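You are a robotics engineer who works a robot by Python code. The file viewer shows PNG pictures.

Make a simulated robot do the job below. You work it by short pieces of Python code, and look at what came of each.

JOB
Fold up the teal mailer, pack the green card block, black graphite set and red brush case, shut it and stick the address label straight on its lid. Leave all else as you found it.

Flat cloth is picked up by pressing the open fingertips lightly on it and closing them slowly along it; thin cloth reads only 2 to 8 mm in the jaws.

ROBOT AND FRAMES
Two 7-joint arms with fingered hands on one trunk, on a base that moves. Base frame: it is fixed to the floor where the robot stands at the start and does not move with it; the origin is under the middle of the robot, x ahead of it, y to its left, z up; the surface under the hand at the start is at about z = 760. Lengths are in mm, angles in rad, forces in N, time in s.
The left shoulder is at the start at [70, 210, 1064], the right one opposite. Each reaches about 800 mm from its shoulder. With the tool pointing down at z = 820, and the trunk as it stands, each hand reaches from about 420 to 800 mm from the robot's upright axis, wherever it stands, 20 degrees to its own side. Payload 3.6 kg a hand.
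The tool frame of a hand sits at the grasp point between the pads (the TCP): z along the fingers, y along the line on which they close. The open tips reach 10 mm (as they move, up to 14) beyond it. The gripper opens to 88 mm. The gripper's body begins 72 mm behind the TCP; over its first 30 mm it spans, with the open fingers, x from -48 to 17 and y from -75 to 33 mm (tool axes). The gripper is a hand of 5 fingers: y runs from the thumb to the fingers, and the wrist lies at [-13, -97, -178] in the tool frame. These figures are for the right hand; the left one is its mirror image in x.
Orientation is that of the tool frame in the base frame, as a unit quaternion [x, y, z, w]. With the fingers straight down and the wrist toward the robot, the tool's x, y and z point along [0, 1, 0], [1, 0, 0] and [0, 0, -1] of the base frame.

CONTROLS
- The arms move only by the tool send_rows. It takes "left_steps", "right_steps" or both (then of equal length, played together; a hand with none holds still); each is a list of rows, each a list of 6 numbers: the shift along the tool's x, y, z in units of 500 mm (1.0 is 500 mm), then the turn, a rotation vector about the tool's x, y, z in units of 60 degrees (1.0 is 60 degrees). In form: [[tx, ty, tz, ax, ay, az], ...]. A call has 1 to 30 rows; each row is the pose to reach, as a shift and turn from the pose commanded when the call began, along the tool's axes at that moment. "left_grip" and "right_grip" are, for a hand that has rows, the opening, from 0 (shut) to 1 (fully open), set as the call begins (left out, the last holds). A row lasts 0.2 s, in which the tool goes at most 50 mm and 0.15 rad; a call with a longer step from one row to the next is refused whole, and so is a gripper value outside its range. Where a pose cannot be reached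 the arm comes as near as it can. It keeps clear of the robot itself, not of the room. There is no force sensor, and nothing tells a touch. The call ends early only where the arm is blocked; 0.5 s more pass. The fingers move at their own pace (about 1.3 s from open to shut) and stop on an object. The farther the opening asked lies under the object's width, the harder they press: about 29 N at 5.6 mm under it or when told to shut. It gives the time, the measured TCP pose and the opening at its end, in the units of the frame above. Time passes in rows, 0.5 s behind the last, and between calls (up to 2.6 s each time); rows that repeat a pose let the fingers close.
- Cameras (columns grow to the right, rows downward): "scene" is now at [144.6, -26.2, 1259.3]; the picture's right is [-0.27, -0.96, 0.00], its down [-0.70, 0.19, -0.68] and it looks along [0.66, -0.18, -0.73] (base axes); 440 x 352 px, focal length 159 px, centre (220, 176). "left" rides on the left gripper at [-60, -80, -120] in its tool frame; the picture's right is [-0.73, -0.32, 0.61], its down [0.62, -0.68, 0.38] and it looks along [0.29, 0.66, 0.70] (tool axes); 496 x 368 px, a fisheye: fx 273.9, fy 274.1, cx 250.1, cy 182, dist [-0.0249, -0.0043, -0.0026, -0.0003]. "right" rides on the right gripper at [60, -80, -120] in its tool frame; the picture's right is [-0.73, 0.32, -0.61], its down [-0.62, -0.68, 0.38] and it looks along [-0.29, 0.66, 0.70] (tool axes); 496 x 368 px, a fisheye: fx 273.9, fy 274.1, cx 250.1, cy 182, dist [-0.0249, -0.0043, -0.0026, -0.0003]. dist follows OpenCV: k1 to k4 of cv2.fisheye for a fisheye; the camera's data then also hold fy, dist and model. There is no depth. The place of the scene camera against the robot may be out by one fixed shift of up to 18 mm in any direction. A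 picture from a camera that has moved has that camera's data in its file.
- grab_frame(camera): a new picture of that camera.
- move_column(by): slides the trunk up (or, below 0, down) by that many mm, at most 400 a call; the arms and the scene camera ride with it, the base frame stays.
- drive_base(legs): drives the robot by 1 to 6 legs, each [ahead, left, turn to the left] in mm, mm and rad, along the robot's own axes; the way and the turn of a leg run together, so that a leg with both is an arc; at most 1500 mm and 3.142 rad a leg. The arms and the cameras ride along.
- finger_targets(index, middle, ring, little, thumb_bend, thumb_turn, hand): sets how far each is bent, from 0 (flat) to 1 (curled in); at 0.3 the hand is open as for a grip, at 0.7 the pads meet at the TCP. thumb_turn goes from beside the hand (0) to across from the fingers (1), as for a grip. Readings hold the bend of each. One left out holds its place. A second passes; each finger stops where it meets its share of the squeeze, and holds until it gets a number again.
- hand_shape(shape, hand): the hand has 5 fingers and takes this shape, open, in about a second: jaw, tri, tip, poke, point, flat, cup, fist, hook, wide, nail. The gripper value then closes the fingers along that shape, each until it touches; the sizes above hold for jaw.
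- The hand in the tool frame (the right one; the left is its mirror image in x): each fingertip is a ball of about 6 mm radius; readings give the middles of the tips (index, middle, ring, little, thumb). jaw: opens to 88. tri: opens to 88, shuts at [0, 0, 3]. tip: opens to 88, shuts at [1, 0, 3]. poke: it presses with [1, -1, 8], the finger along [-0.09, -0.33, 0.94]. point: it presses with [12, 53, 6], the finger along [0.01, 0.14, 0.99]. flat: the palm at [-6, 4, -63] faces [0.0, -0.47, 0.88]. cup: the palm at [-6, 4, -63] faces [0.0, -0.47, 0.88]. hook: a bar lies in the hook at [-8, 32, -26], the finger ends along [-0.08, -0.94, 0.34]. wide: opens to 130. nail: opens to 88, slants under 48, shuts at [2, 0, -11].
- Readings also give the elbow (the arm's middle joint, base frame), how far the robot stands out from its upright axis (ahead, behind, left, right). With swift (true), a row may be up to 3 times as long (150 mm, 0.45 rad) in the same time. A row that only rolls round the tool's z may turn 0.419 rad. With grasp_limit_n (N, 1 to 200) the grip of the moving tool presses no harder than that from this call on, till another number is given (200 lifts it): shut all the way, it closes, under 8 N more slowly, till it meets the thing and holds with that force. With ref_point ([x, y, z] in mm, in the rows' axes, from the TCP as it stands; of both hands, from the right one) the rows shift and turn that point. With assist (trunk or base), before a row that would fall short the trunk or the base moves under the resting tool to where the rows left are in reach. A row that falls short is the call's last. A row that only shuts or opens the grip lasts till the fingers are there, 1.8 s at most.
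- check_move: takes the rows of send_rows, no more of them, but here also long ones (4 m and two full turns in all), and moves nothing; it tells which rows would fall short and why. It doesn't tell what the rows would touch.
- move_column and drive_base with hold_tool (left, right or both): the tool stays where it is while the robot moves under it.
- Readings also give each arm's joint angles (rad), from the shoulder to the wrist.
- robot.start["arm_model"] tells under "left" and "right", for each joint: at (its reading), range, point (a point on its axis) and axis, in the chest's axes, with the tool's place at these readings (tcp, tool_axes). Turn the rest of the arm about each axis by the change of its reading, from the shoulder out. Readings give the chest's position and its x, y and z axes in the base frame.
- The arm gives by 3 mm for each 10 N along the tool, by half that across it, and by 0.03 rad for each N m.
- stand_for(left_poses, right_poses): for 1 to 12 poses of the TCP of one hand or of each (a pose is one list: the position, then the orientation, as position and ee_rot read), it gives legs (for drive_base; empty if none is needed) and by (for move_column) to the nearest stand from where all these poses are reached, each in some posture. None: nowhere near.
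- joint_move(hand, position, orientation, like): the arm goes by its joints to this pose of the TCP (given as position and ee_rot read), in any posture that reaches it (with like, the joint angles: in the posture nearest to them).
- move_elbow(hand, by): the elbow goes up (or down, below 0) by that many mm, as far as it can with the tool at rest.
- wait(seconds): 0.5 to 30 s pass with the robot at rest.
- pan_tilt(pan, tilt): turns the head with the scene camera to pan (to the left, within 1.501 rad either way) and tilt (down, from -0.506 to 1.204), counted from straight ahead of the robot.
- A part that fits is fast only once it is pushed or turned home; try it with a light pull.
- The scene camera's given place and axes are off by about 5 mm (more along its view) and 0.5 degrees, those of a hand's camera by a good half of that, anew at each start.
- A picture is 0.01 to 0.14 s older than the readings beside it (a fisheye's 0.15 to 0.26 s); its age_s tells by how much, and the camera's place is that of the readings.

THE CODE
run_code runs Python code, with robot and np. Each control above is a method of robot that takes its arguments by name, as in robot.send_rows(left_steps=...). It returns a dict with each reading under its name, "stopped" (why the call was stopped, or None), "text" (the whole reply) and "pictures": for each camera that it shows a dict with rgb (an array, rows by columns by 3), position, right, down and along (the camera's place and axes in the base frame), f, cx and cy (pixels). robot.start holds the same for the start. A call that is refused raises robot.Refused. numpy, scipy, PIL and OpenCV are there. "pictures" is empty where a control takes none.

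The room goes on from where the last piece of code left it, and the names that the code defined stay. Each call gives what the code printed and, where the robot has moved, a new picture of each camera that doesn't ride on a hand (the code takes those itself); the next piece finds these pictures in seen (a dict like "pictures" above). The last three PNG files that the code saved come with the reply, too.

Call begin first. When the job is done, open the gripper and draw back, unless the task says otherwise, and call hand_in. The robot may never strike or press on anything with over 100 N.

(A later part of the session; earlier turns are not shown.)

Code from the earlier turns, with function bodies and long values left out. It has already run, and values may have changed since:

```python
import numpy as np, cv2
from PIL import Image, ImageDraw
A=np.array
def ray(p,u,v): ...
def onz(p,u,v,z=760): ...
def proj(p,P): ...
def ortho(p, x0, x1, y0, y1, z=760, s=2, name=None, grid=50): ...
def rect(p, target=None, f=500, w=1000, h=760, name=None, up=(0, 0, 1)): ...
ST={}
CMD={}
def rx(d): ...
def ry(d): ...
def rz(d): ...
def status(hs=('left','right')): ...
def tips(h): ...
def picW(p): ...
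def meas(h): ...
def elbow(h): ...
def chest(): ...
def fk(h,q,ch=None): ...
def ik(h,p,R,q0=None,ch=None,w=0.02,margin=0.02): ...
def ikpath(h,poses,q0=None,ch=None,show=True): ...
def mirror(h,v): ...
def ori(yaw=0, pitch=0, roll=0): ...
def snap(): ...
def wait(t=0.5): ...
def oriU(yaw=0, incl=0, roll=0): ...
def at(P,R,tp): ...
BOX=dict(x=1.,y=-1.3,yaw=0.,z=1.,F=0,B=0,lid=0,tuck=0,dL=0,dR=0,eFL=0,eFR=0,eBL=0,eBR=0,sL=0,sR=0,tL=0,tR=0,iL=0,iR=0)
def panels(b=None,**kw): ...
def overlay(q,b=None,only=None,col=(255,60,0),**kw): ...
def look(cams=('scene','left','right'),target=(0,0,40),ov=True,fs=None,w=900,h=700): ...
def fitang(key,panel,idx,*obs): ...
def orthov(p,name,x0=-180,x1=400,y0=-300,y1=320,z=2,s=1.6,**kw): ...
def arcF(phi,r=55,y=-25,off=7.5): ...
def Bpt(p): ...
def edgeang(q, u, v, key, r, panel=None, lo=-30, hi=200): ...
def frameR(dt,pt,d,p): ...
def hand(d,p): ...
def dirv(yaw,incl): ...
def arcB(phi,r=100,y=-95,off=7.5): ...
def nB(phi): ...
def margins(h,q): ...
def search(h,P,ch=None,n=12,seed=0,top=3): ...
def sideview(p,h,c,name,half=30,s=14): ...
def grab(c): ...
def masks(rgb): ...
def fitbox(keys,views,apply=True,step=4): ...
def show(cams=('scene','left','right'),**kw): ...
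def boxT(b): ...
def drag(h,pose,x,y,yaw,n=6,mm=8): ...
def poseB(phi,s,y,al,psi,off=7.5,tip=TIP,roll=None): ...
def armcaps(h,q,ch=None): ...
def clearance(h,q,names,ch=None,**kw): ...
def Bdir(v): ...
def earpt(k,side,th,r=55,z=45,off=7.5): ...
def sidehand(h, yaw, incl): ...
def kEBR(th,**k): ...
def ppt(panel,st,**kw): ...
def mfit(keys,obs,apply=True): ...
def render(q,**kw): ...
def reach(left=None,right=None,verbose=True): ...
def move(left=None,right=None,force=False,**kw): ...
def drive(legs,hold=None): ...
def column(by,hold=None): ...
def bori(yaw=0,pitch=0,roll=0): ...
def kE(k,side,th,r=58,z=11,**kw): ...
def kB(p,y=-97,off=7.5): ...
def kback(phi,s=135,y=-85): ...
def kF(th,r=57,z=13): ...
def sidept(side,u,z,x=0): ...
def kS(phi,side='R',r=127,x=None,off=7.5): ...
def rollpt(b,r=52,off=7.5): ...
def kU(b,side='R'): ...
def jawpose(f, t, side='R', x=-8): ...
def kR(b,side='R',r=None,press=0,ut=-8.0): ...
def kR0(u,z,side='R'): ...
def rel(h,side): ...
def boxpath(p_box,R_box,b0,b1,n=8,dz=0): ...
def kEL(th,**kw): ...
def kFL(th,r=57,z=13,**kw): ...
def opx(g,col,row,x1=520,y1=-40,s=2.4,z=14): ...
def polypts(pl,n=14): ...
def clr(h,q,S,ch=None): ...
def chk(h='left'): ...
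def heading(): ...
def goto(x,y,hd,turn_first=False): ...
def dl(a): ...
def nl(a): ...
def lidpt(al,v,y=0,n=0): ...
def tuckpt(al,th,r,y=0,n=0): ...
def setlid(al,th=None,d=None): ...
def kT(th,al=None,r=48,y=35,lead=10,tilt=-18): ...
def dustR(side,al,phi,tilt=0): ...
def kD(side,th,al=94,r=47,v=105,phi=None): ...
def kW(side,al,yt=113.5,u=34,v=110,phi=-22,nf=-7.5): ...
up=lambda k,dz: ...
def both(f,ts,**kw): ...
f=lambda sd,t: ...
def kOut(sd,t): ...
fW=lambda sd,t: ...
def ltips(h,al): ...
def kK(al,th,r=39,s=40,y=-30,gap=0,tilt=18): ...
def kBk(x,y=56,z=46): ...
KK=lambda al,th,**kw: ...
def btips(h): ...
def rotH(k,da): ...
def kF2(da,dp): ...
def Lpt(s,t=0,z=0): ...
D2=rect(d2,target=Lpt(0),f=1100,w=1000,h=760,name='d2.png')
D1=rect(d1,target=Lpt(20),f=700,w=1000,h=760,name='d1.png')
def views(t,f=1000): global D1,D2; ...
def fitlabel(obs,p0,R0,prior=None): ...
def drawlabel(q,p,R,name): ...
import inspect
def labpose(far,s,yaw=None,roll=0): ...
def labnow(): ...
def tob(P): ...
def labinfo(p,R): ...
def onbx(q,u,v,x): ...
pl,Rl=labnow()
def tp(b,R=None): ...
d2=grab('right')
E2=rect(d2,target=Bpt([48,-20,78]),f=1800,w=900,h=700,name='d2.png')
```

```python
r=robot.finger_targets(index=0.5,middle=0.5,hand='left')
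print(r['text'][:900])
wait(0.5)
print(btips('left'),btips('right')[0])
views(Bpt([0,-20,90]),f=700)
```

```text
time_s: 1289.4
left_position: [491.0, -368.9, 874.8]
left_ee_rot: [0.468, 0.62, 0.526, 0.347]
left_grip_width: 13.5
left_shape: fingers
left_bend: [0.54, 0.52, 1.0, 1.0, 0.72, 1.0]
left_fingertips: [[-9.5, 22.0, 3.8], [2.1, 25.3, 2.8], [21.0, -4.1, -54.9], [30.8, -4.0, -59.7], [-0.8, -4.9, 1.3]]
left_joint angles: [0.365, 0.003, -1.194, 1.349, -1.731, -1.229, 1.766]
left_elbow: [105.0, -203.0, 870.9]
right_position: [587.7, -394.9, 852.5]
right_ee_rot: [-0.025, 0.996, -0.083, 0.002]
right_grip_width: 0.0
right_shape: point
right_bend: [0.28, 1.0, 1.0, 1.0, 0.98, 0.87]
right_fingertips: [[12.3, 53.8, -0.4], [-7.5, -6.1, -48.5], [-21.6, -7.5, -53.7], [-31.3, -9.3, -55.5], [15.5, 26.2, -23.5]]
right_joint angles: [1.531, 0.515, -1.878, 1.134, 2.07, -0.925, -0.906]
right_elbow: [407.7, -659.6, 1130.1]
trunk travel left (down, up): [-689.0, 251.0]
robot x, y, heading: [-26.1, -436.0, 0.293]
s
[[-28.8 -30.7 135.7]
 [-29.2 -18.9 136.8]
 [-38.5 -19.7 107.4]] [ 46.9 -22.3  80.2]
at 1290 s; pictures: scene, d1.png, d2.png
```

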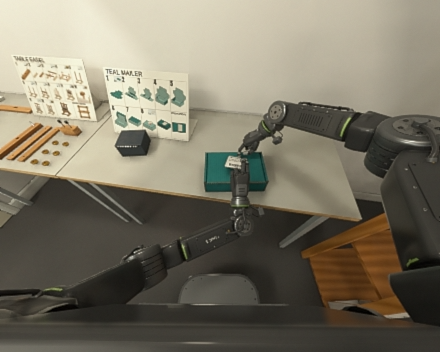

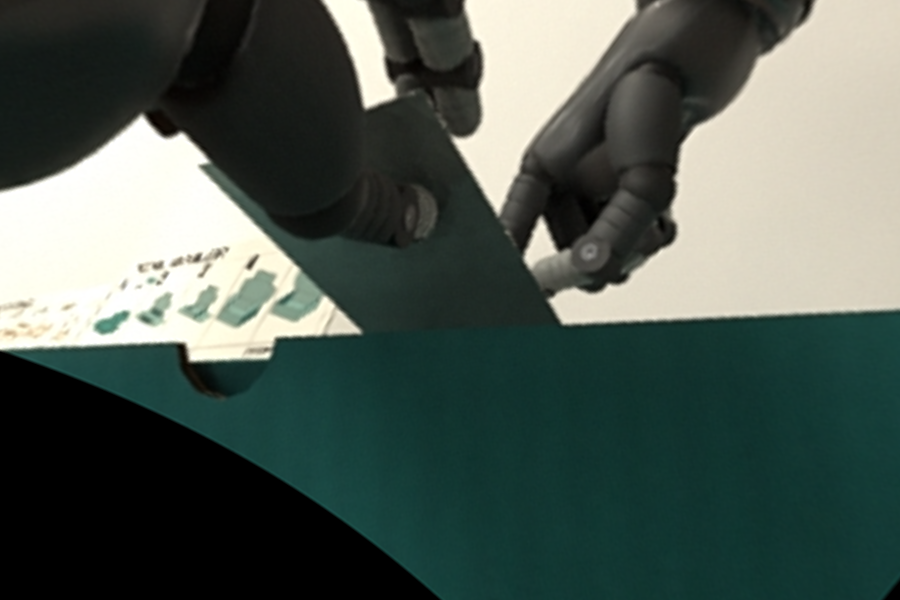

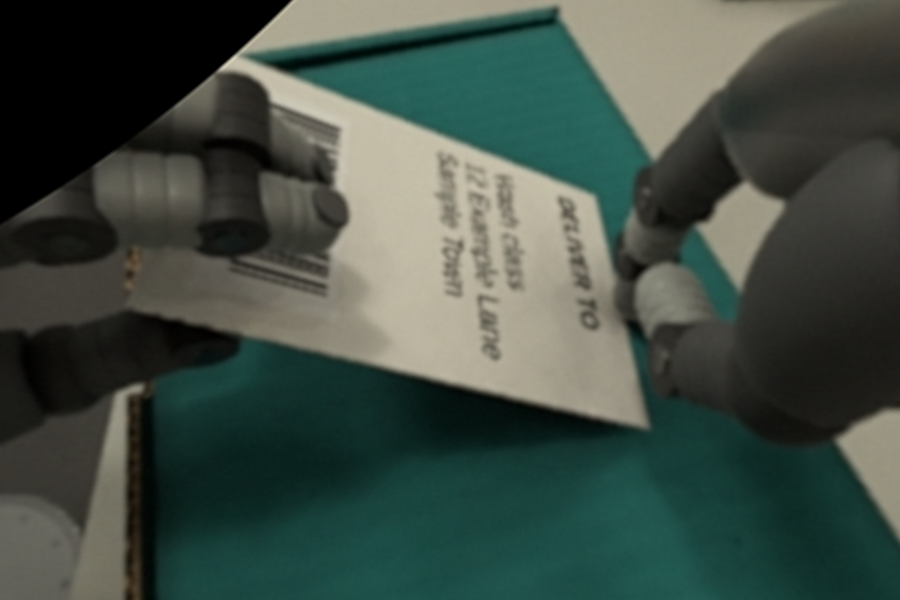

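```python
obs=[(D2,596,193,'fl'),(D2,650,429,'fr'),(D2,128,308,'nr'),(D2,250,60,'fl','nl'),
     (D1,420,92,'nr'),(D1,201,165,'nl'),(D1,560,322,'fr','nr'),(D1,362,332,'fl','nl')]
pl2,Rl2=fitlabel(obs,pl,rz(-15)@Rl); labinfo(pl2,Rl2)
drawlabel(D2,pl2,Rl2,'d2.png'); drawlabel(D1,pl2,Rl2,'d1.png')
print('left tips in label frame',((tips('left')-pl2)@Rl2)[[0,1,4]].round(1))
print('right tip in label frame',((tips('right')-pl2)@Rl2)[0].round(1))
```

```text
res [ 0.6 -0.6 -0.4  0.4 -0.1  0.1  0.3 -0.2 -0.3 -0.1 -0.2 -0.1  0.4 -1.   0.5  0.5 -0.8  0.2]
nr [-59.5 -33.6 125.2]
nl [-43.   41.1 125.8]
fr [ 39.8 -55.1  71.2]
fl [56.3 19.6 71.8]
yaw(y-axis) -2.07 yaw(x-axis) -1.84 slope 28.01 roll 0.42
left tips in label frame [[ 21.  -28.7  22.9]
 [ 17.9 -17.3  22.5]
 [ 23.8 -20.4  -7.6]]
right tip in label frame [110.8  -4.6   7.6]
at 1290 s; pictures: d2.png, d1.png
```

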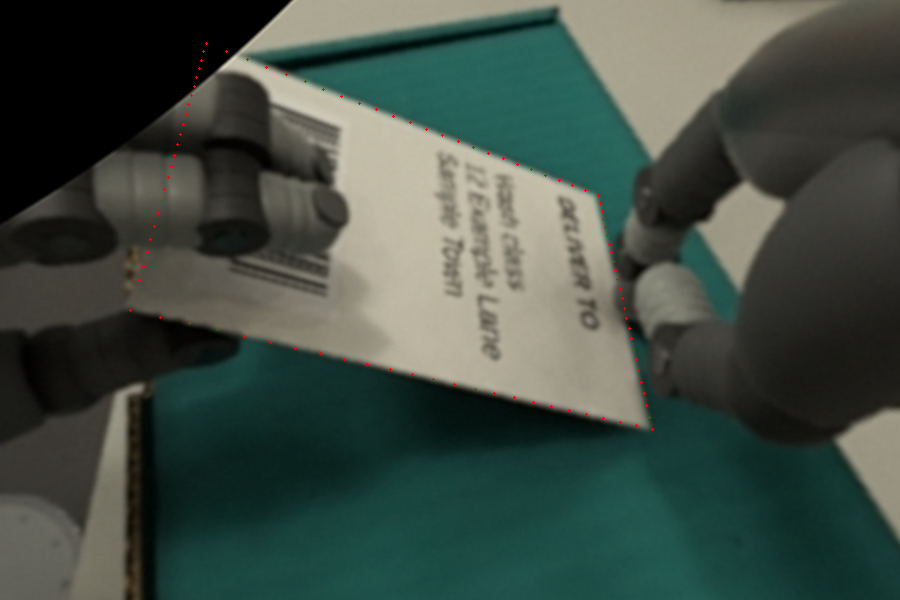

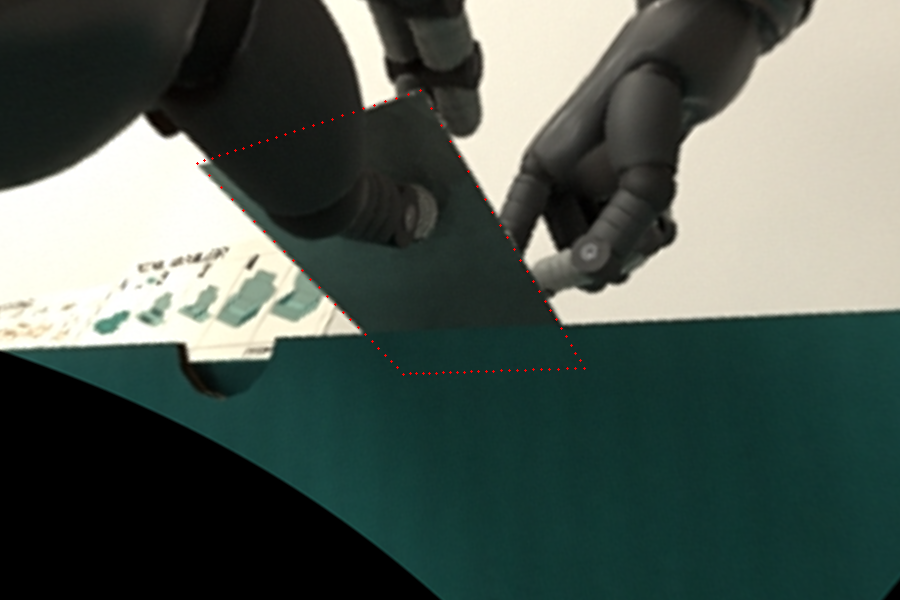

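```python
r=robot.finger_targets(index=0.72,middle=0.72,hand='left')
print(r['left_bend'],r['left_fingertips'])
move(right=tp([48.5,-20,110]),mm=10)
wait(0.5)
print(btips('left'),btips('right')[0])
views(Bpt([0,-20,90]),f=700)
drawlabel(D2,pl2,Rl2,'d2.png'); drawlabel(D1,pl2,Rl2,'d1.png')
```

```text
[0.71, 0.71, 1.0, 1.0, 0.73, 1.0] [[-4.6, 5.5, 2.4], [10.7, 5.2, 2.9], [21.0, -4.1, -54.9], [30.8, -4.0, -59.7], [-1.4, -6.3, 2.1]]
right p [ 71.82 -22.72 121.6 ] err [ 0.34  0.23 -0.41] rot err 0.004 w 0.2 q [1.607, 0.525, -1.904, 1.173, 2.094, -0.958, -0.876]
[[-36.7 -23.6 114.1]
 [-36.3  -9.6 117.1]
 [-37.9 -19.5 104.6]] [ 48.4 -20.8 109.4]
at 1293 s; pictures: scene, d2.png, d1.png
```

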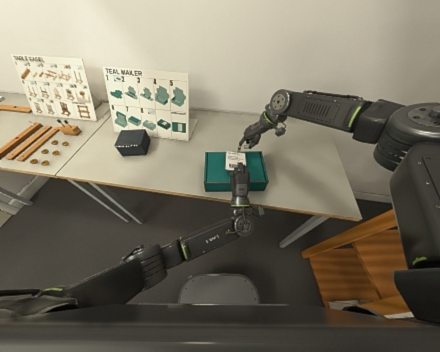

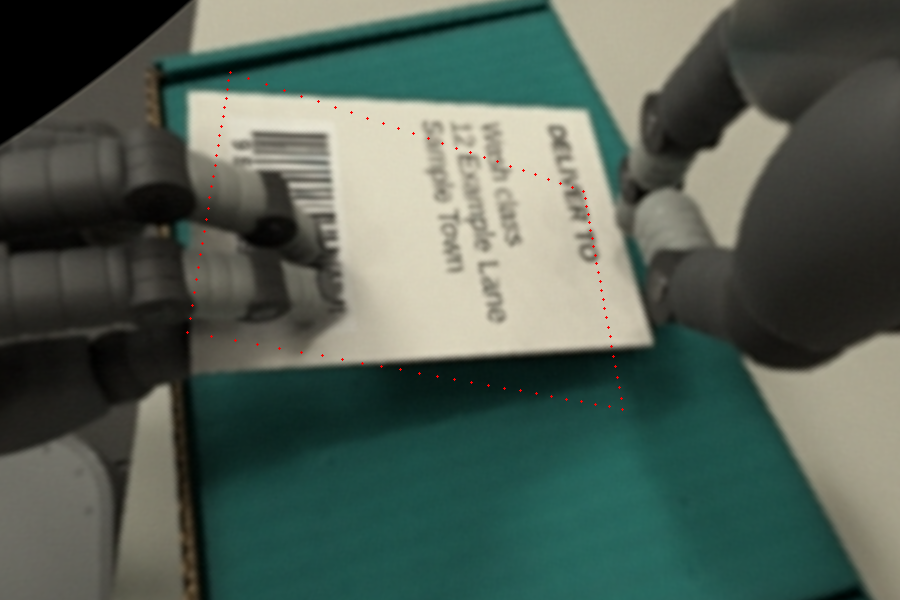

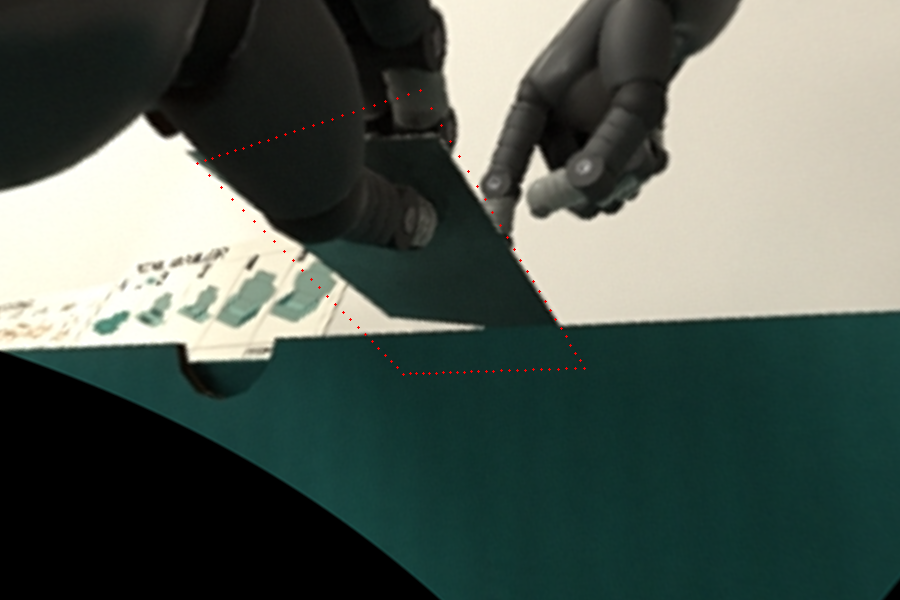

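```python
obs=[(D2,188,91,'nl'),(D2,587,110,'fl'),(D2,654,344,'fr'),(D2,200,372,'fr','nr'),
     (D1,441,138,'nr'),(D1,188,151,'nl'),(D1,388,315,'fl'),(D1,560,324,'fr','nr'),(D1,485,326,'fl','fr')]
pl2,Rl2=fitlabel(obs,pl2,Rl2); labinfo(pl2,Rl2)
drawlabel(D2,pl2,Rl2,'d2.png'); drawlabel(D1,pl2,Rl2,'d1.png')
print('left tips in label frame',((tips('left')-pl2)@Rl2)[[0,1,4]].round(1))
ph,Rh=meas('left')[:2]
Lh=(Rh.T@(pl2-ph),Rh.T@Rl2); print(Lh)
```

```text
res [ 0.9 -0.1 -0.5  1.3 -0.8 -0.3  0.8 -0.9 -0.2 -1.3 -0.7  0.3  0.9 -1.2  0.6  0.5 -0.8  1.1  0.1 -1.2 -0.7]
nr [-61.1 -38.4 113.5]
nl [-53.2  36.8 125. ]
fr [ 50.2 -45.9  85.6]
fl [58.1 29.3 97.1]
yaw(y-axis) 4.4 yaw(x-axis) 6.58 slope 14.06 roll 8.63
left tips in label frame [[ 22.5 -21.1   3.6]
 [ 21.3  -6.8   4.2]
 [ 23.4 -18.6  -6.4]]
(array([ 19.02,   2.33, -19.53]), array([[-0.09,  0.99, -0.11],
       [-0.03,  0.11,  0.99],
       [ 1.  ,  0.1 ,  0.02]]))
at 1293 s; pictures: d2.png, d1.png
```

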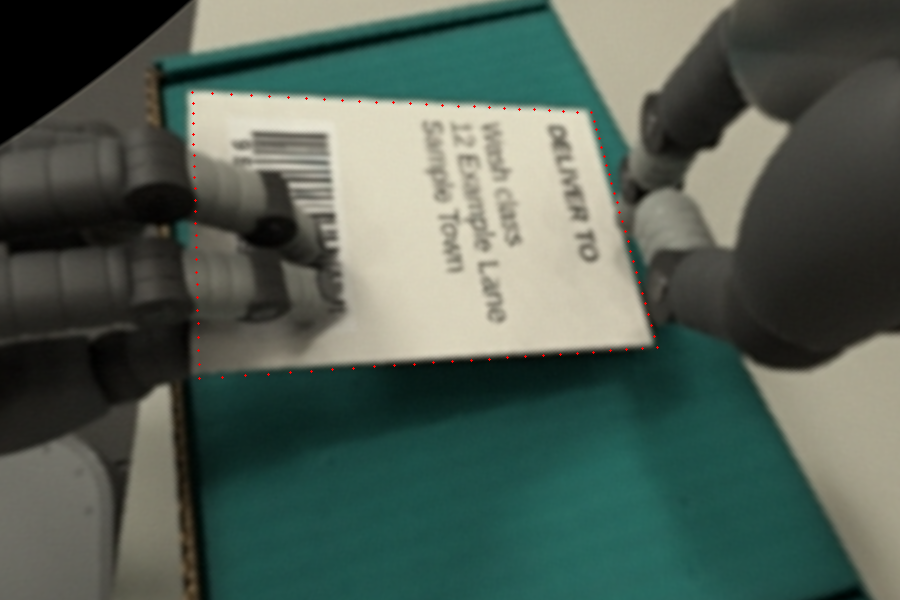

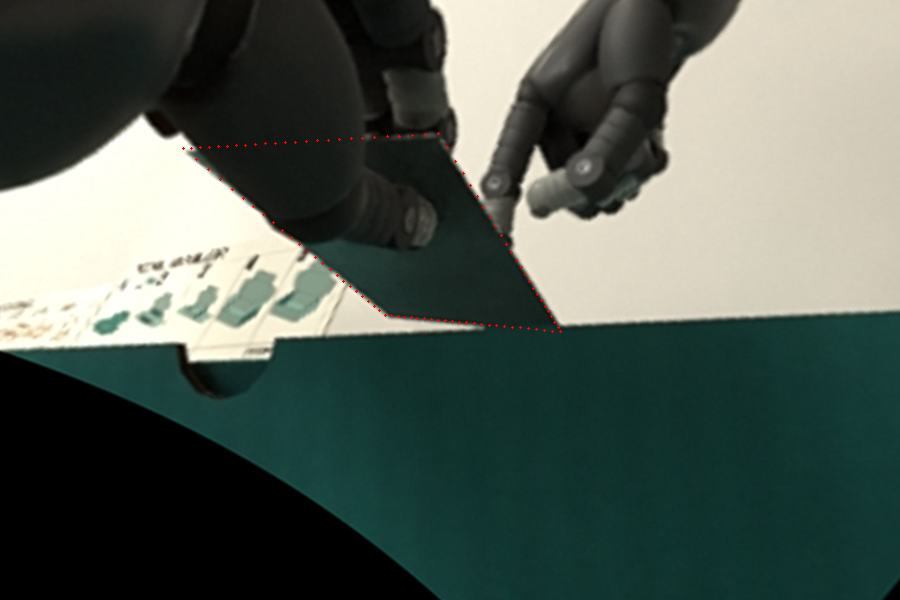

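```python
def ontoolx(q,u,v,x,h='left'):
    ph,Rh=meas(h)[:2]; o=Rh.T@(q['position']-ph); d=Rh.T@ray(q,u,v); return o+d*(x-o[0])/d[0]
for u,v in [(436,215),(415,247),(385,247),(350,240),(310,240),(275,225),(230,185),(180,130),(150,110),(100,145),(40,180),(410,185),(370,170)]:
    print((u,v),ontoolx(D1,u,v,-1).round(0),ontoolx(D1,u,v,5).round(0))
am=robot.start['arm_model']['left']
print({k:(v if k!='joints' else None) for k,v in am.items()} if isinstance(am,dict) else am)
```

```text
(436, 215) [-1.  7. 25.] [ 5. 15. 39.]
(415, 247) [-1. -9. 14.] [ 5. -2. 27.]
(385, 247) [ -1. -18.  -3.] [  5. -12.   8.]
(350, 240) [ -1. -25. -20.] [  5. -19. -10.]
(310, 240) [ -1. -32. -34.] [  5. -27. -25.]
(275, 225) [ -1. -35. -44.] [  5. -30. -37.]
(230, 185) [ -1. -35. -57.] [  5. -30. -50.]
(180, 130) [ -1. -33. -68.] [  5. -29. -63.]
(150, 110) [ -1. -34. -73.] [  5. -30. -69.]
(100, 145) [ -1. -43. -78.] [  5. -39. -73.]
(40, 180) [ -1. -50. -82.] [  5. -47. -79.]
(410, 185) [-1.  4.  4.] [ 5. 12. 17.]
(370, 170) [ -1.  -6. -17.] [ 5.  2. -7.]
{'at': [1.88565, 0.61505, -1.57533, 1.69733, 1.27392, -1.41267, 1.10654], 'range': [[-1.15192, 2.96706], [-0.40143, 2.56563], [-2.56563, 2.56563], [0.03491, 2.51327], [-2.86234, 2.86234], [-1.41372, 1.41372], [-3.00197, 3.00197]], 'point': [[67.1, 143.1, 0.2], [67.1, 211.1, 0.2], [138.5, 264.2, 23.6], [321.1, 364.4, 83.4], [387.2, 295.8, 104.7], [475.8, 120.9, 133.0], [509.1, 120.9, 89.3]], 'axis': [[0.0, -1.0, 0.0007], [-0.3122, 0.0007, 0.95], [-0.7759, -0.5772, -0.2546], [0.3098, 0.003, -0.9508], [-0.4473, 0.8829, -0.143], [-0.7117, -0.4482, -0.5409], [-0.6053, 0.0005, 0.796]], 'slides': [False, False, False, False, False, False, False], 'tcp': [573.5, 108.2, -44.4], 'tool_axes': [[-0.0001, 1.0, -0.0007], [1.0, 0.0001, 0.0043], [0.0043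, -0.0007, -1.0]]}
at 1293 s; pictures: none, as the robot has not moved
```

```python
FAR=Bpt([60,-20,71.5])
move(right=tp([58,-35,135]),mm=12,quiet=True)
pa=labpose(FAR+[0,0,12],20,yaw=10.8); pb=labpose(FAR+[0,0,5],20,yaw=10.8)
print(np.degrees(np.arccos(-pb[1][2,2])))
move(left=[pa,pb],mm=6,rad=0.04)
wait(0.5)
views(Bpt([0,-20,85]),f=750)
pl,Rl=labnow(); labinfo(pl,Rl)
drawlabel(D2,pl,Rl,'d2.png'); drawlabel(D1,pl,Rl,'d1.png')
print(btips('left'))
```

```text
71.36379688978504
left hand would fall short: row 2, 3 (row 2: the arm would meet the robot's body; short by 4.0 mm and 0.035 rad; the last pose is in reach with the trunk moved by -50.0 mm; with assist the robot looks for a place from which the rows are in reach)
Traceback (most recent call last):
  File "code227", line 6, in <module>
    move(left=[pa,pb],mm=6,rad=0.04)
    ~~~~^^^^^^^^^^^^^^^^^^^^^^^^^^^^
RuntimeError: not in reach; nothing moved
at 1295 s; pictures: scene
```

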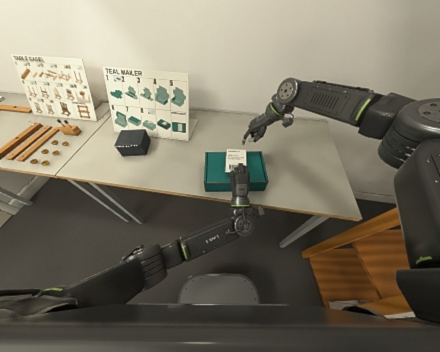

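```python
pc,Rc=CMD['left']
move(left=(pc+[0,0,25],Rc),mm=10,quiet=True)
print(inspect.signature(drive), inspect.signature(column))
print(chest(),heading(),elbow('left'),elbow('right'))
```

```text
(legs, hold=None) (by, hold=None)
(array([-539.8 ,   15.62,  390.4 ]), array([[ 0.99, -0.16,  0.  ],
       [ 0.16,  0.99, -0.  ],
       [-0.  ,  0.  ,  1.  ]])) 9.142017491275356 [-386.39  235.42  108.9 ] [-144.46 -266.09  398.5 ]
at 1296 s; pictures: scene
```

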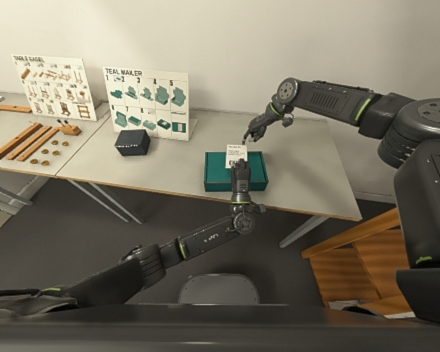

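```python
drive([[0,-70,0]],hold='both')
status()
print(chest()[0],heading(),elbow('left'),elbow('right'))
PIN=A([23.4,-18.6,0.])
def laypose(sv,s,far=None,yaw=10.8,roll=0):
    far=FAR if far is None else far
    Rh=rz(yaw)@rx(roll)@ry(sv)@Lh[1].T
    P=far+rz(yaw)@ry(s)@(PIN-[115,0,0])
    return P-Rh@(Lh[0]+Lh[1]@PIN),Rh
seq=[pa,pb,laypose(25,18),laypose(30,14),laypose(35,9)]
print([np.degrees(np.arccos(-q[1][2,2])).round(1) for q in seq])
print(reach(left=seq+[(seq[-1][0]+Bdir([-60,0,0]),seq[-1][1])]))
```

```text
drive None chest [-529.86  -51.89  394.4 ] heading 9.2
left p [-21.83  17.05 138.8 ] err [0. 0. 0.] rot err 0.000 w 0.1 q [0.323, 0.222, -1.131, 1.634, -1.672, -1.161, 1.707]
right p [ 84.05 -34.65 147.8 ] err [0. 0. 0.] rot err 0.000 w 0.2 q [1.621, 0.389, -1.864, 1.087, 2.08, -0.995, -0.796]
[-529.86  -51.89  394.4 ] 9.196351891024008 [-396.97  225.03  107.9 ] [-124.23 -292.81  397.4 ]
[np.float64(71.4), np.float64(71.4), np.float64(66.4), np.float64(61.4), np.float64(56.5)]
True
at 1298 s; pictures: scene
```

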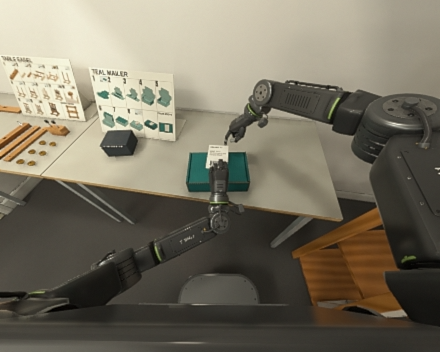

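```python
move(left=[pa,pb],mm=7,rad=0.04)
wait(0.5)
views(Bpt([0,-20,85]),f=750)
pl,Rl=labnow(); labinfo(pl,Rl)
drawlabel(D2,pl,Rl,'d2.png'); drawlabel(D1,pl,Rl,'d1.png')
print(btips('left'))
```

```text
left p [ -8.2   -1.73 111.9 ] err [ 0.17 -0.51  0.08] rot err 0.003 w 0.1 q [0.304, 0.04, -1.082, 1.464, -1.625, -1.257, 1.756]
nr [-47.7 -59.4 115.7]
nl [-48.2  17.1 115.7]
fr [ 60.4 -58.7  76.4]
fl [59.9 17.8 76.4]
yaw(y-axis) 10.78 yaw(x-axis) 10.78 slope 20.0 roll 0.02
[[-25.9 -43.2 108.5]
 [-29.5 -30.5 108.7]
 [-27.3 -40.5  99.3]]
at 1300 s; pictures: scene, d2.png, d1.png
```

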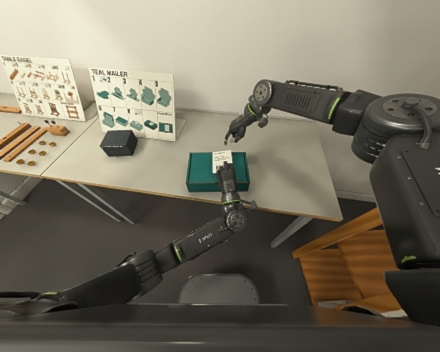

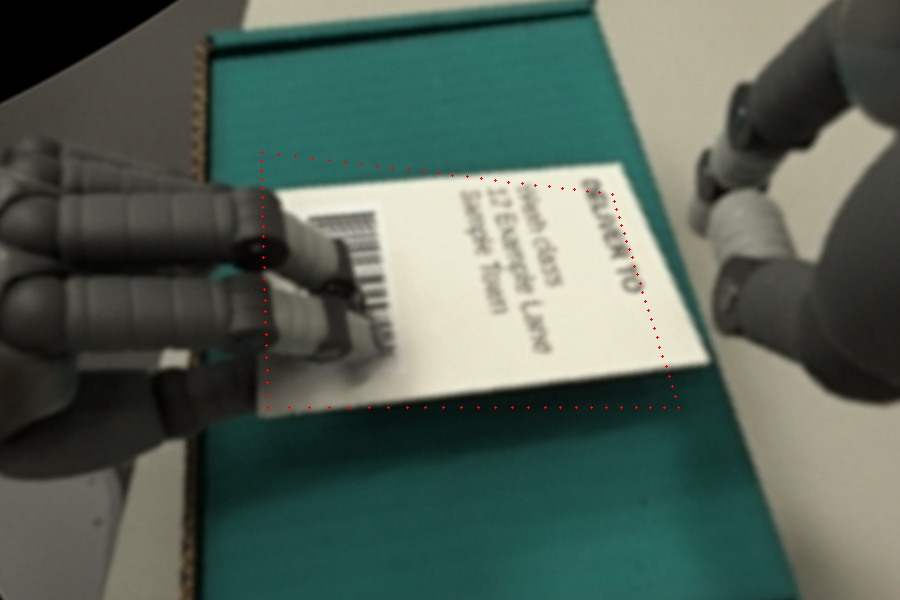

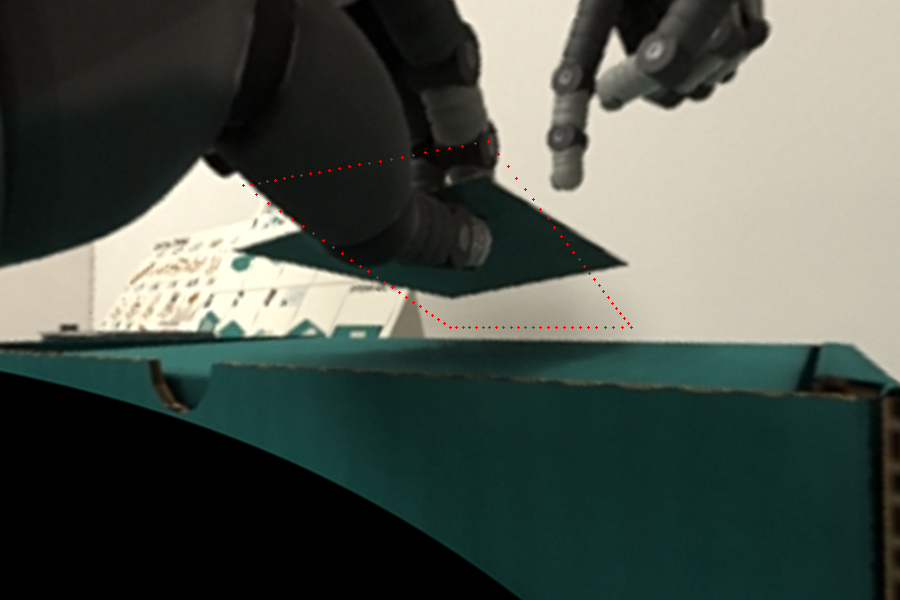

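```python
obs=[(D2,621,163,'fl'),(D2,710,363,'fr'),(D2,257,417,'nr'),(D2,272,190,'fl','nl'),
     (D1,488,178,'nr'),(D1,232,250,'nl'),(D1,452,298,'fl'),(D1,628,264,'fr')]
pl2,Rl2=fitlabel(obs,pl,Rl); labinfo(pl2,Rl2)
print('left tips in label frame',((tips('left')-pl2)@Rl2)[[0,1,4]].round(1))
ph,Rh=meas('left')[:2]
Lh=(Rh.T@(pl2-ph),Rh.T@Rl2); print(Lh)
print(ST['left_bend'],ST['left_fingertips'])
wait(2)
print(ST['left_bend'],ST['left_fingertips'])
views(Bpt([0,-20,85]),f=750)
pl,Rl=labnow()
drawlabel(D2,pl,Rl,'d2.png'); drawlabel(D1,pl,Rl,'d1.png')
```

```text
res [ 0.9 -0.7 -0.3  0.7 -0.6 -0.   1.1 -0.5 -0.5 -1.  -1.1  1.1  0.6 -0.9  0.4  0.4 -0.8  0.8  0.6 -0.1  0.1 -0.1]
nr [-50.7 -59.2 108. ]
nl [-53.   16.6  97.8]
fr [ 64.  -56.7  99.4]
fl [61.6 19.1 89.3]
yaw(y-axis) 12.2 yaw(x-axis) 11.63 slope 4.26 roll -7.61
left tips in label frame [[ 25.  -23.2   4.4]
 [ 21.6 -10.6   6. ]
 [ 24.3 -19.3  -4.4]]
(array([ 20.39, -10.98, -19.13]), array([[-0.11,  0.99,  0.05],
       [ 0.24, -0.02,  0.97],
       [ 0.97,  0.11, -0.24]]))
[0.73, 0.73, 1.0, 1.0, 0.68, 1.0] [[-5.1, -0.2, 1.3], [7.9, 0.3, -0.9], [21.0, -4.1, -54.9], [30.8, -4.0, -59.7], [-1.6, -9.0, 3.2]]
[0.73, 0.73, 1.0, 1.0, 0.68, 1.0] [[-5.1, -0.2, 1.3], [7.9, 0.3, -0.9], [21.0, -4.1, -54.9], [30.8, -4.0, -59.7], [-1.6, -9.0, 3.2]]
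at 1302 s; pictures: scene, d2.png, d1.png
```

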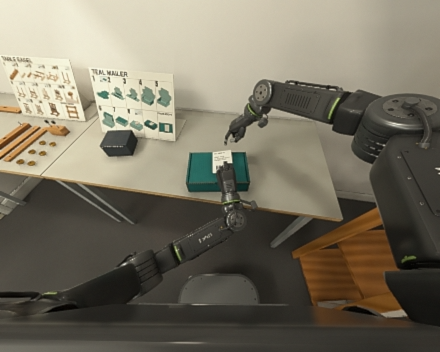

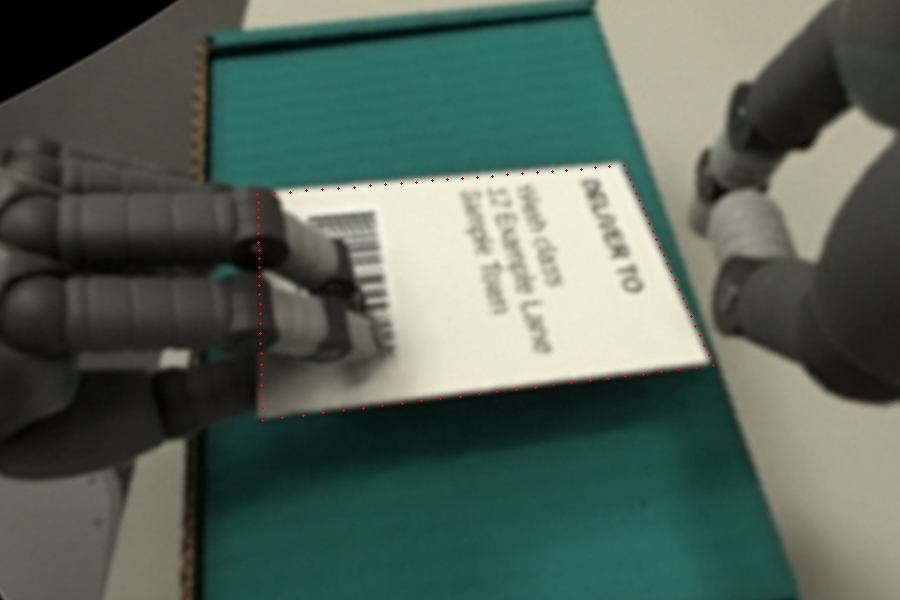

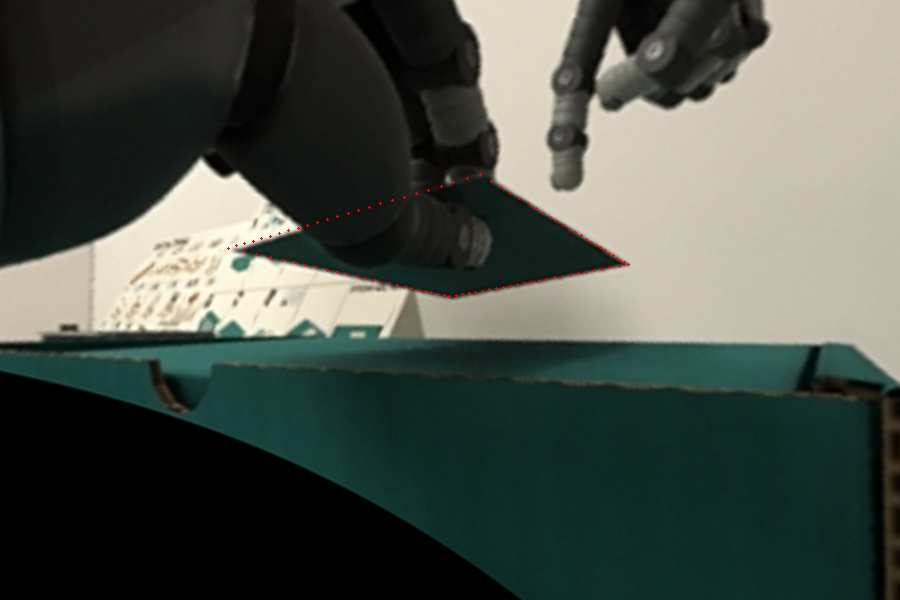

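```python
for u,v in [(350,268),(470,267),(300,228),(215,170)]:
    print([tob(meas('left')[0]+meas('left')[1]@ontoolx(D1,u,v,x)).round(0) for x in (-2,-8)])
for u,v in [(600,30),(795,590),(208,70),(195,590)]: print(tob(onz(D2,u,v,74.5)).round(1))
pb=labpose(FAR+[0,0,7],10,yaw=10.8)
print(np.degrees(np.arccos(-pb[1][2,2])))
move(left=pb,mm=3,rad=0.03)
wait(0.5)
views(Bpt([0,-20,80]),f=750)
pl,Rl=labnow(); labinfo(pl,Rl)
drawlabel(D2,pl,Rl,'d2.png'); drawlabel(D1,pl,Rl,'d1.png')
print(btips('left'))
```

```text
[array([-78., -49.,  87.]), array([-86., -56.,  86.])]
[array([-24., -41.,  92.]), array([-37., -49.,  91.])]
[array([-91., -50.,  92.]), array([-98., -57.,  91.])]
[array([-108.,  -52.,   98.]), array([-113.,  -59.,   95.])]
[ 76.7 101.   71.5]
[  77.8 -110.1   71.5]
[-76.7 100.   71.5]
[-76.2 -88.9  71.5]
66.46064697464793
left p [ -8.16  -2.94 103.6 ] err [ 1.47 -0.34  1.1 ] rot err 0.005 w 0.1 q [0.286, 0.068, -1.068, 1.536, -1.527, -1.169, 1.557]
nr [-51.6 -59.7  99.5]
nl [-52.2  16.8  99.3]
fr [ 61.6 -59.   79.7]
fl [61.1 17.5 79.5]
yaw(y-axis) 10.79 yaw(x-axis) 10.77 slope 9.92 roll -0.11
[[-26.4 -44.5  99.5]
 [-29.5 -31.9 101.6]
 [-28.5 -40.7  90.9]]
at 1304 s; pictures: scene, d2.png, d1.png
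```

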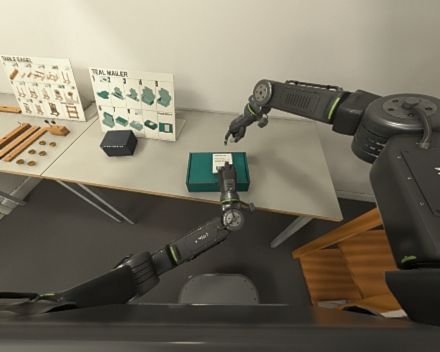

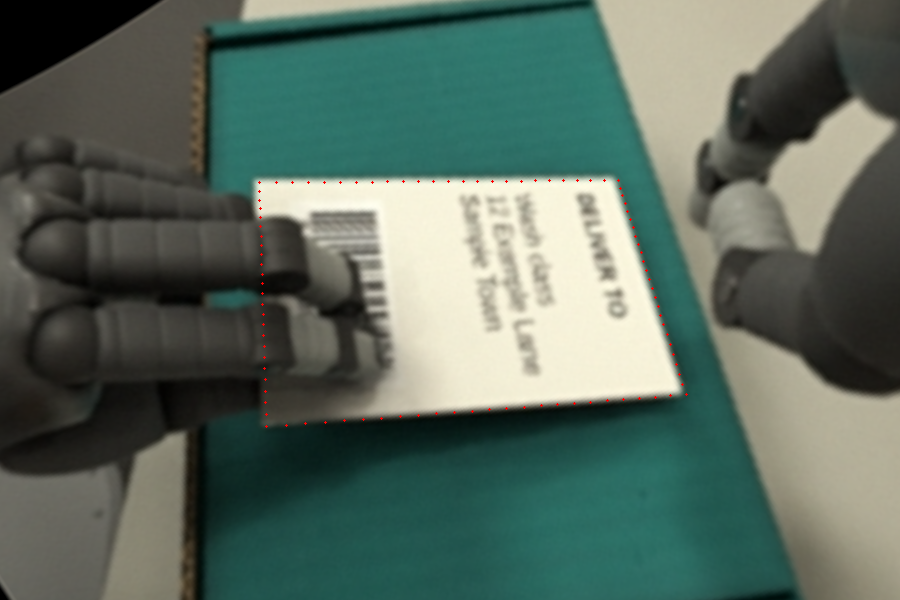

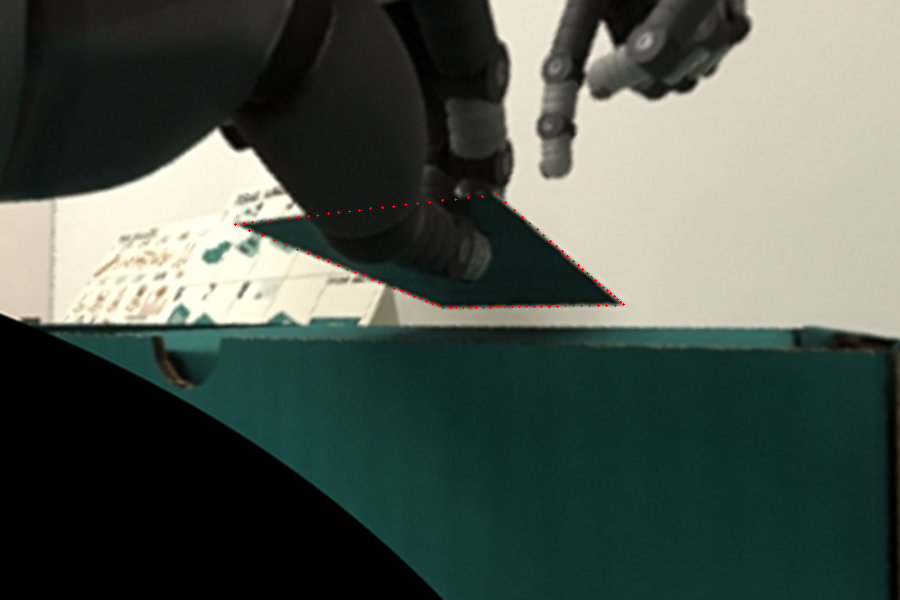

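```python
pb=labpose(FAR+Bdir([-1,0,-0.5]),9,yaw=10.8)
move(left=pb,mm=2.5,rad=0.02)
wait(0.5)
views(Bpt([0,-20,80]),f=750)
pl,Rl=labnow(); labinfo(pl,Rl)
drawlabel(D2,pl,Rl,'d2.png'); drawlabel(D1,pl,Rl,'d1.png')
print(btips('left'))
def bortho(q,z,name,x0=-90,x1=95,y0=-125,y1=125,s=4):
    xs=np.arange(x1,x0,-1/s); ys=np.arange(y1,y0,-1/s)
    Y,X=np.meshgrid(ys,xs); P=np.stack([X,Y,np.full_like(X,z)],-1).reshape(-1,3)@rz(BOX['yaw']).T+Bpt([0,0,0])
    uv=A(proj(q,P)).reshape(len(xs),len(ys),2).astype(np.float32)
    o=cv2.remap(q['rgb'],uv[...,0],uv[...,1],cv2.INTER_CUBIC)
    o2=o.copy()
    for x in range(-80,81,20):
        for y in range(-120,121,20): cv2.drawMarker(o2,(int((y1-y)*s),int((x1-x)*s)),(255,0,0),cv2.MARKER_CROSS,5)
    if name: Image.fromarray(o2).save(name)
    return o
O=bortho(grab('right'),71.5,'d3.png')
```

```text
left p [-11.25  -2.63  95.4 ] err [-0.29  0.22  1.96] rot err 0.002 w 0.1 q [0.284, 0.068, -1.082, 1.496, -1.56, -1.182, 1.607]
nr [-54.5 -58.6  90.8]
nl [-55.1  17.9  90.8]
fr [ 59.1 -57.6  72.5]
fl [58.4 18.9 72.5]
yaw(y-axis) 10.92 yaw(x-axis) 10.92 slope 9.16 roll 0.01
[[-29.2 -43.4  91.2]
 [-32.4 -30.8  93.3]
 [-31.3 -39.5  82.6]]
at 1306 s; pictures: scene, d2.png, d1.png, d3.png
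```

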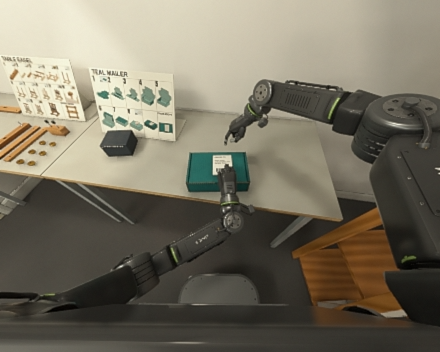

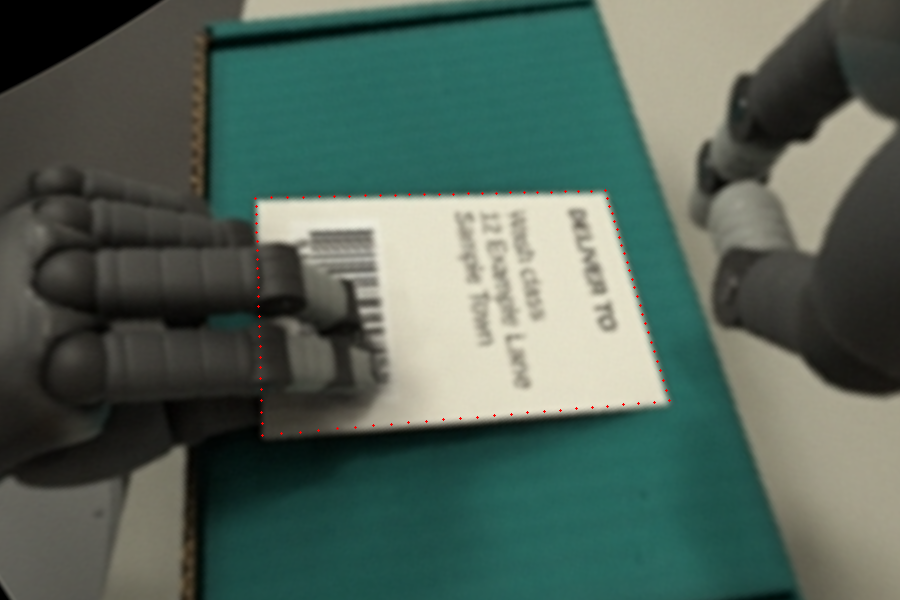

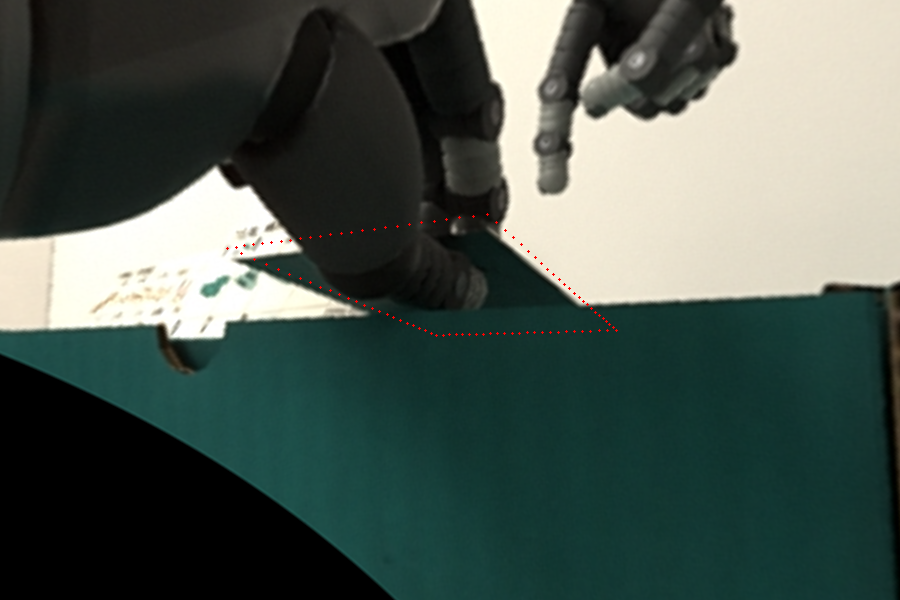

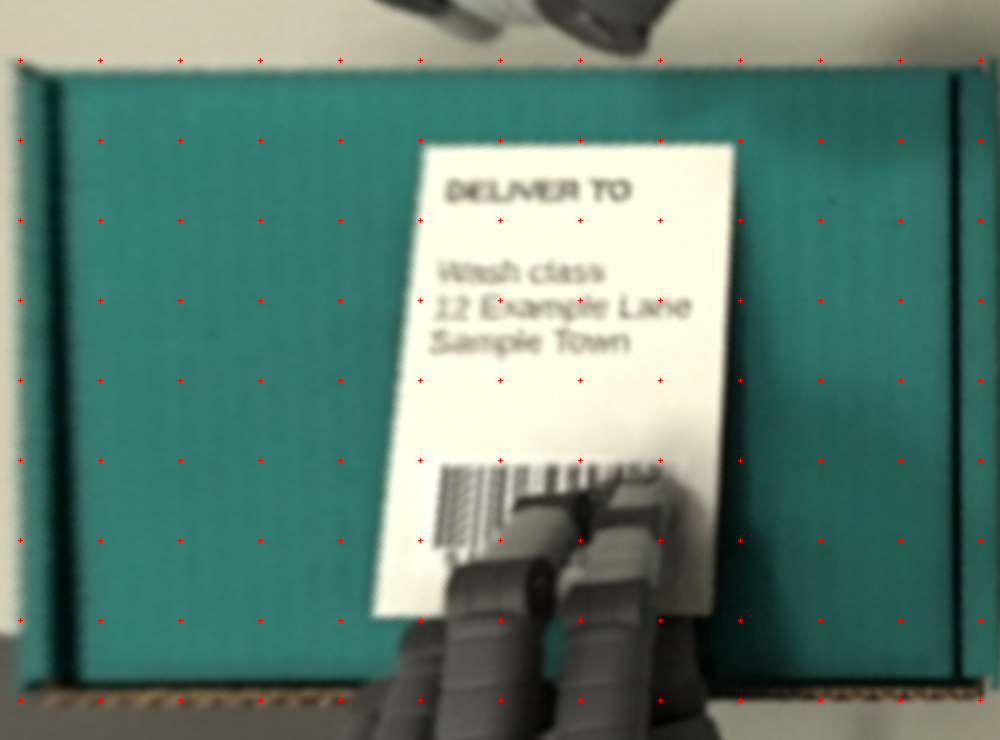

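```python
move(right=tp([49,-33,92]),mm=14,quiet=True)
for z in [85,82,80.5]:
    move(right=tp([49,-33,z]),mm=3,quiet=True)
    print(z,btips('right')[0],ST['right_fingertips'][0],(meas('right')[0]-CMD['right'][0]).round(1))
d2=grab('right'); E2=rect(d2,target=Bpt([48,-33,74]),f=1800,w=900,h=600,name='d2.png')
O=bortho(d2,71.5,'d3.png')
```

```text
85 [ 48.5 -33.3  84.4] [12.2, 52.0, 0.1] [-0.2  0.7 -0.5]
82 [ 49.2 -31.9  81.5] [12.2, 52.0, 0.1] [ 0.3  2.2 -0.4]
80.5 [ 48.6 -33.4  81. ] [12.2, 52.0, 0.1] [-0.   0.6  0.6]
at 1310 s; pictures: scene, d2.png, d3.png
```

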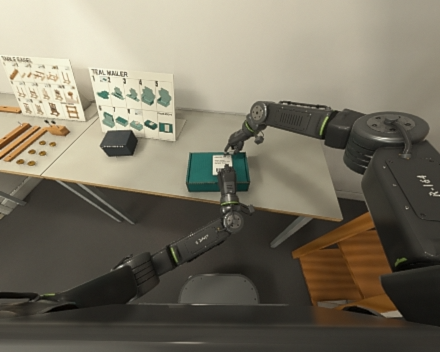

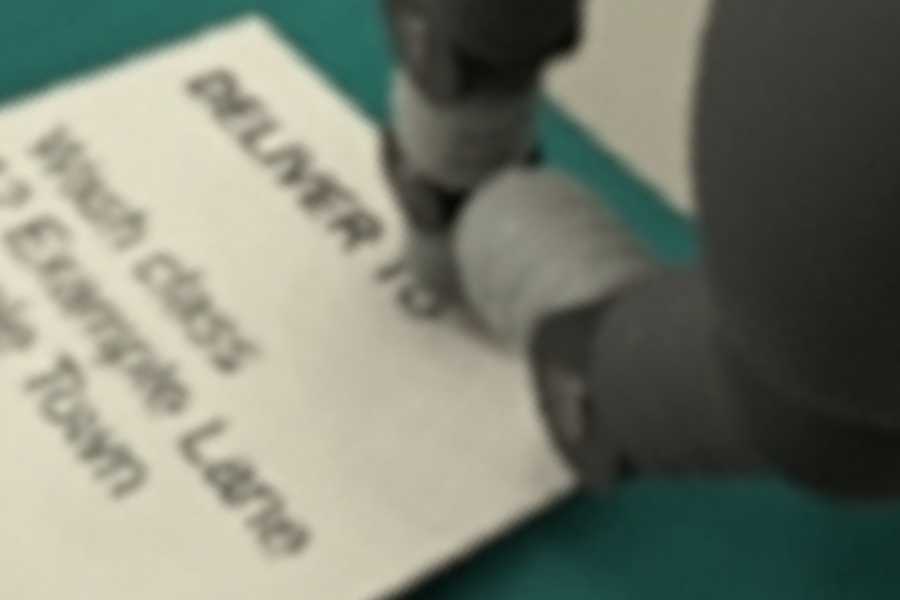

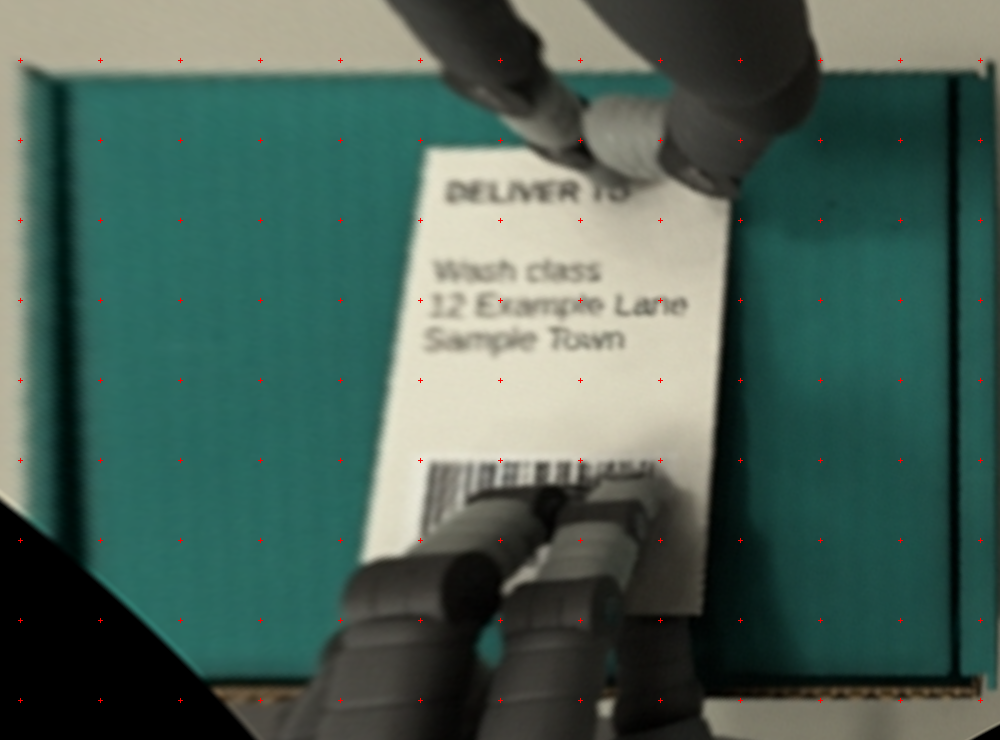

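```python
r=robot.finger_targets(index=0.62,middle=0.62,hand='left')
wait(0.5)
print(ST['left_bend'],ST['left_fingertips'])
print(btips('left'),btips('right')[0])
d1=grab('left'); D1=rect(d1,target=Bpt([0,-20,80]),f=750,w=900,h=500,name='d1.png')
d2=grab('right'); O=bortho(d2,71.5,'d3.png')
```

```text
[0.62, 0.62, 1.0, 1.0, 0.68, 1.0] [[-5.1, 15.5, 3.3], [8.8, 14.8, 3.8], [21.0, -4.1, -54.9], [30.8, -4.0, -59.7], [-1.6, -9.0, 3.2]]
[[-21.3 -43.5 104.9]
 [-22.5 -29.6 104.9]
 [-31.3 -39.5  82.6]] [ 48.5 -33.4  80.8]
at 1311 s; pictures: scene, d1.png, d3.png
```

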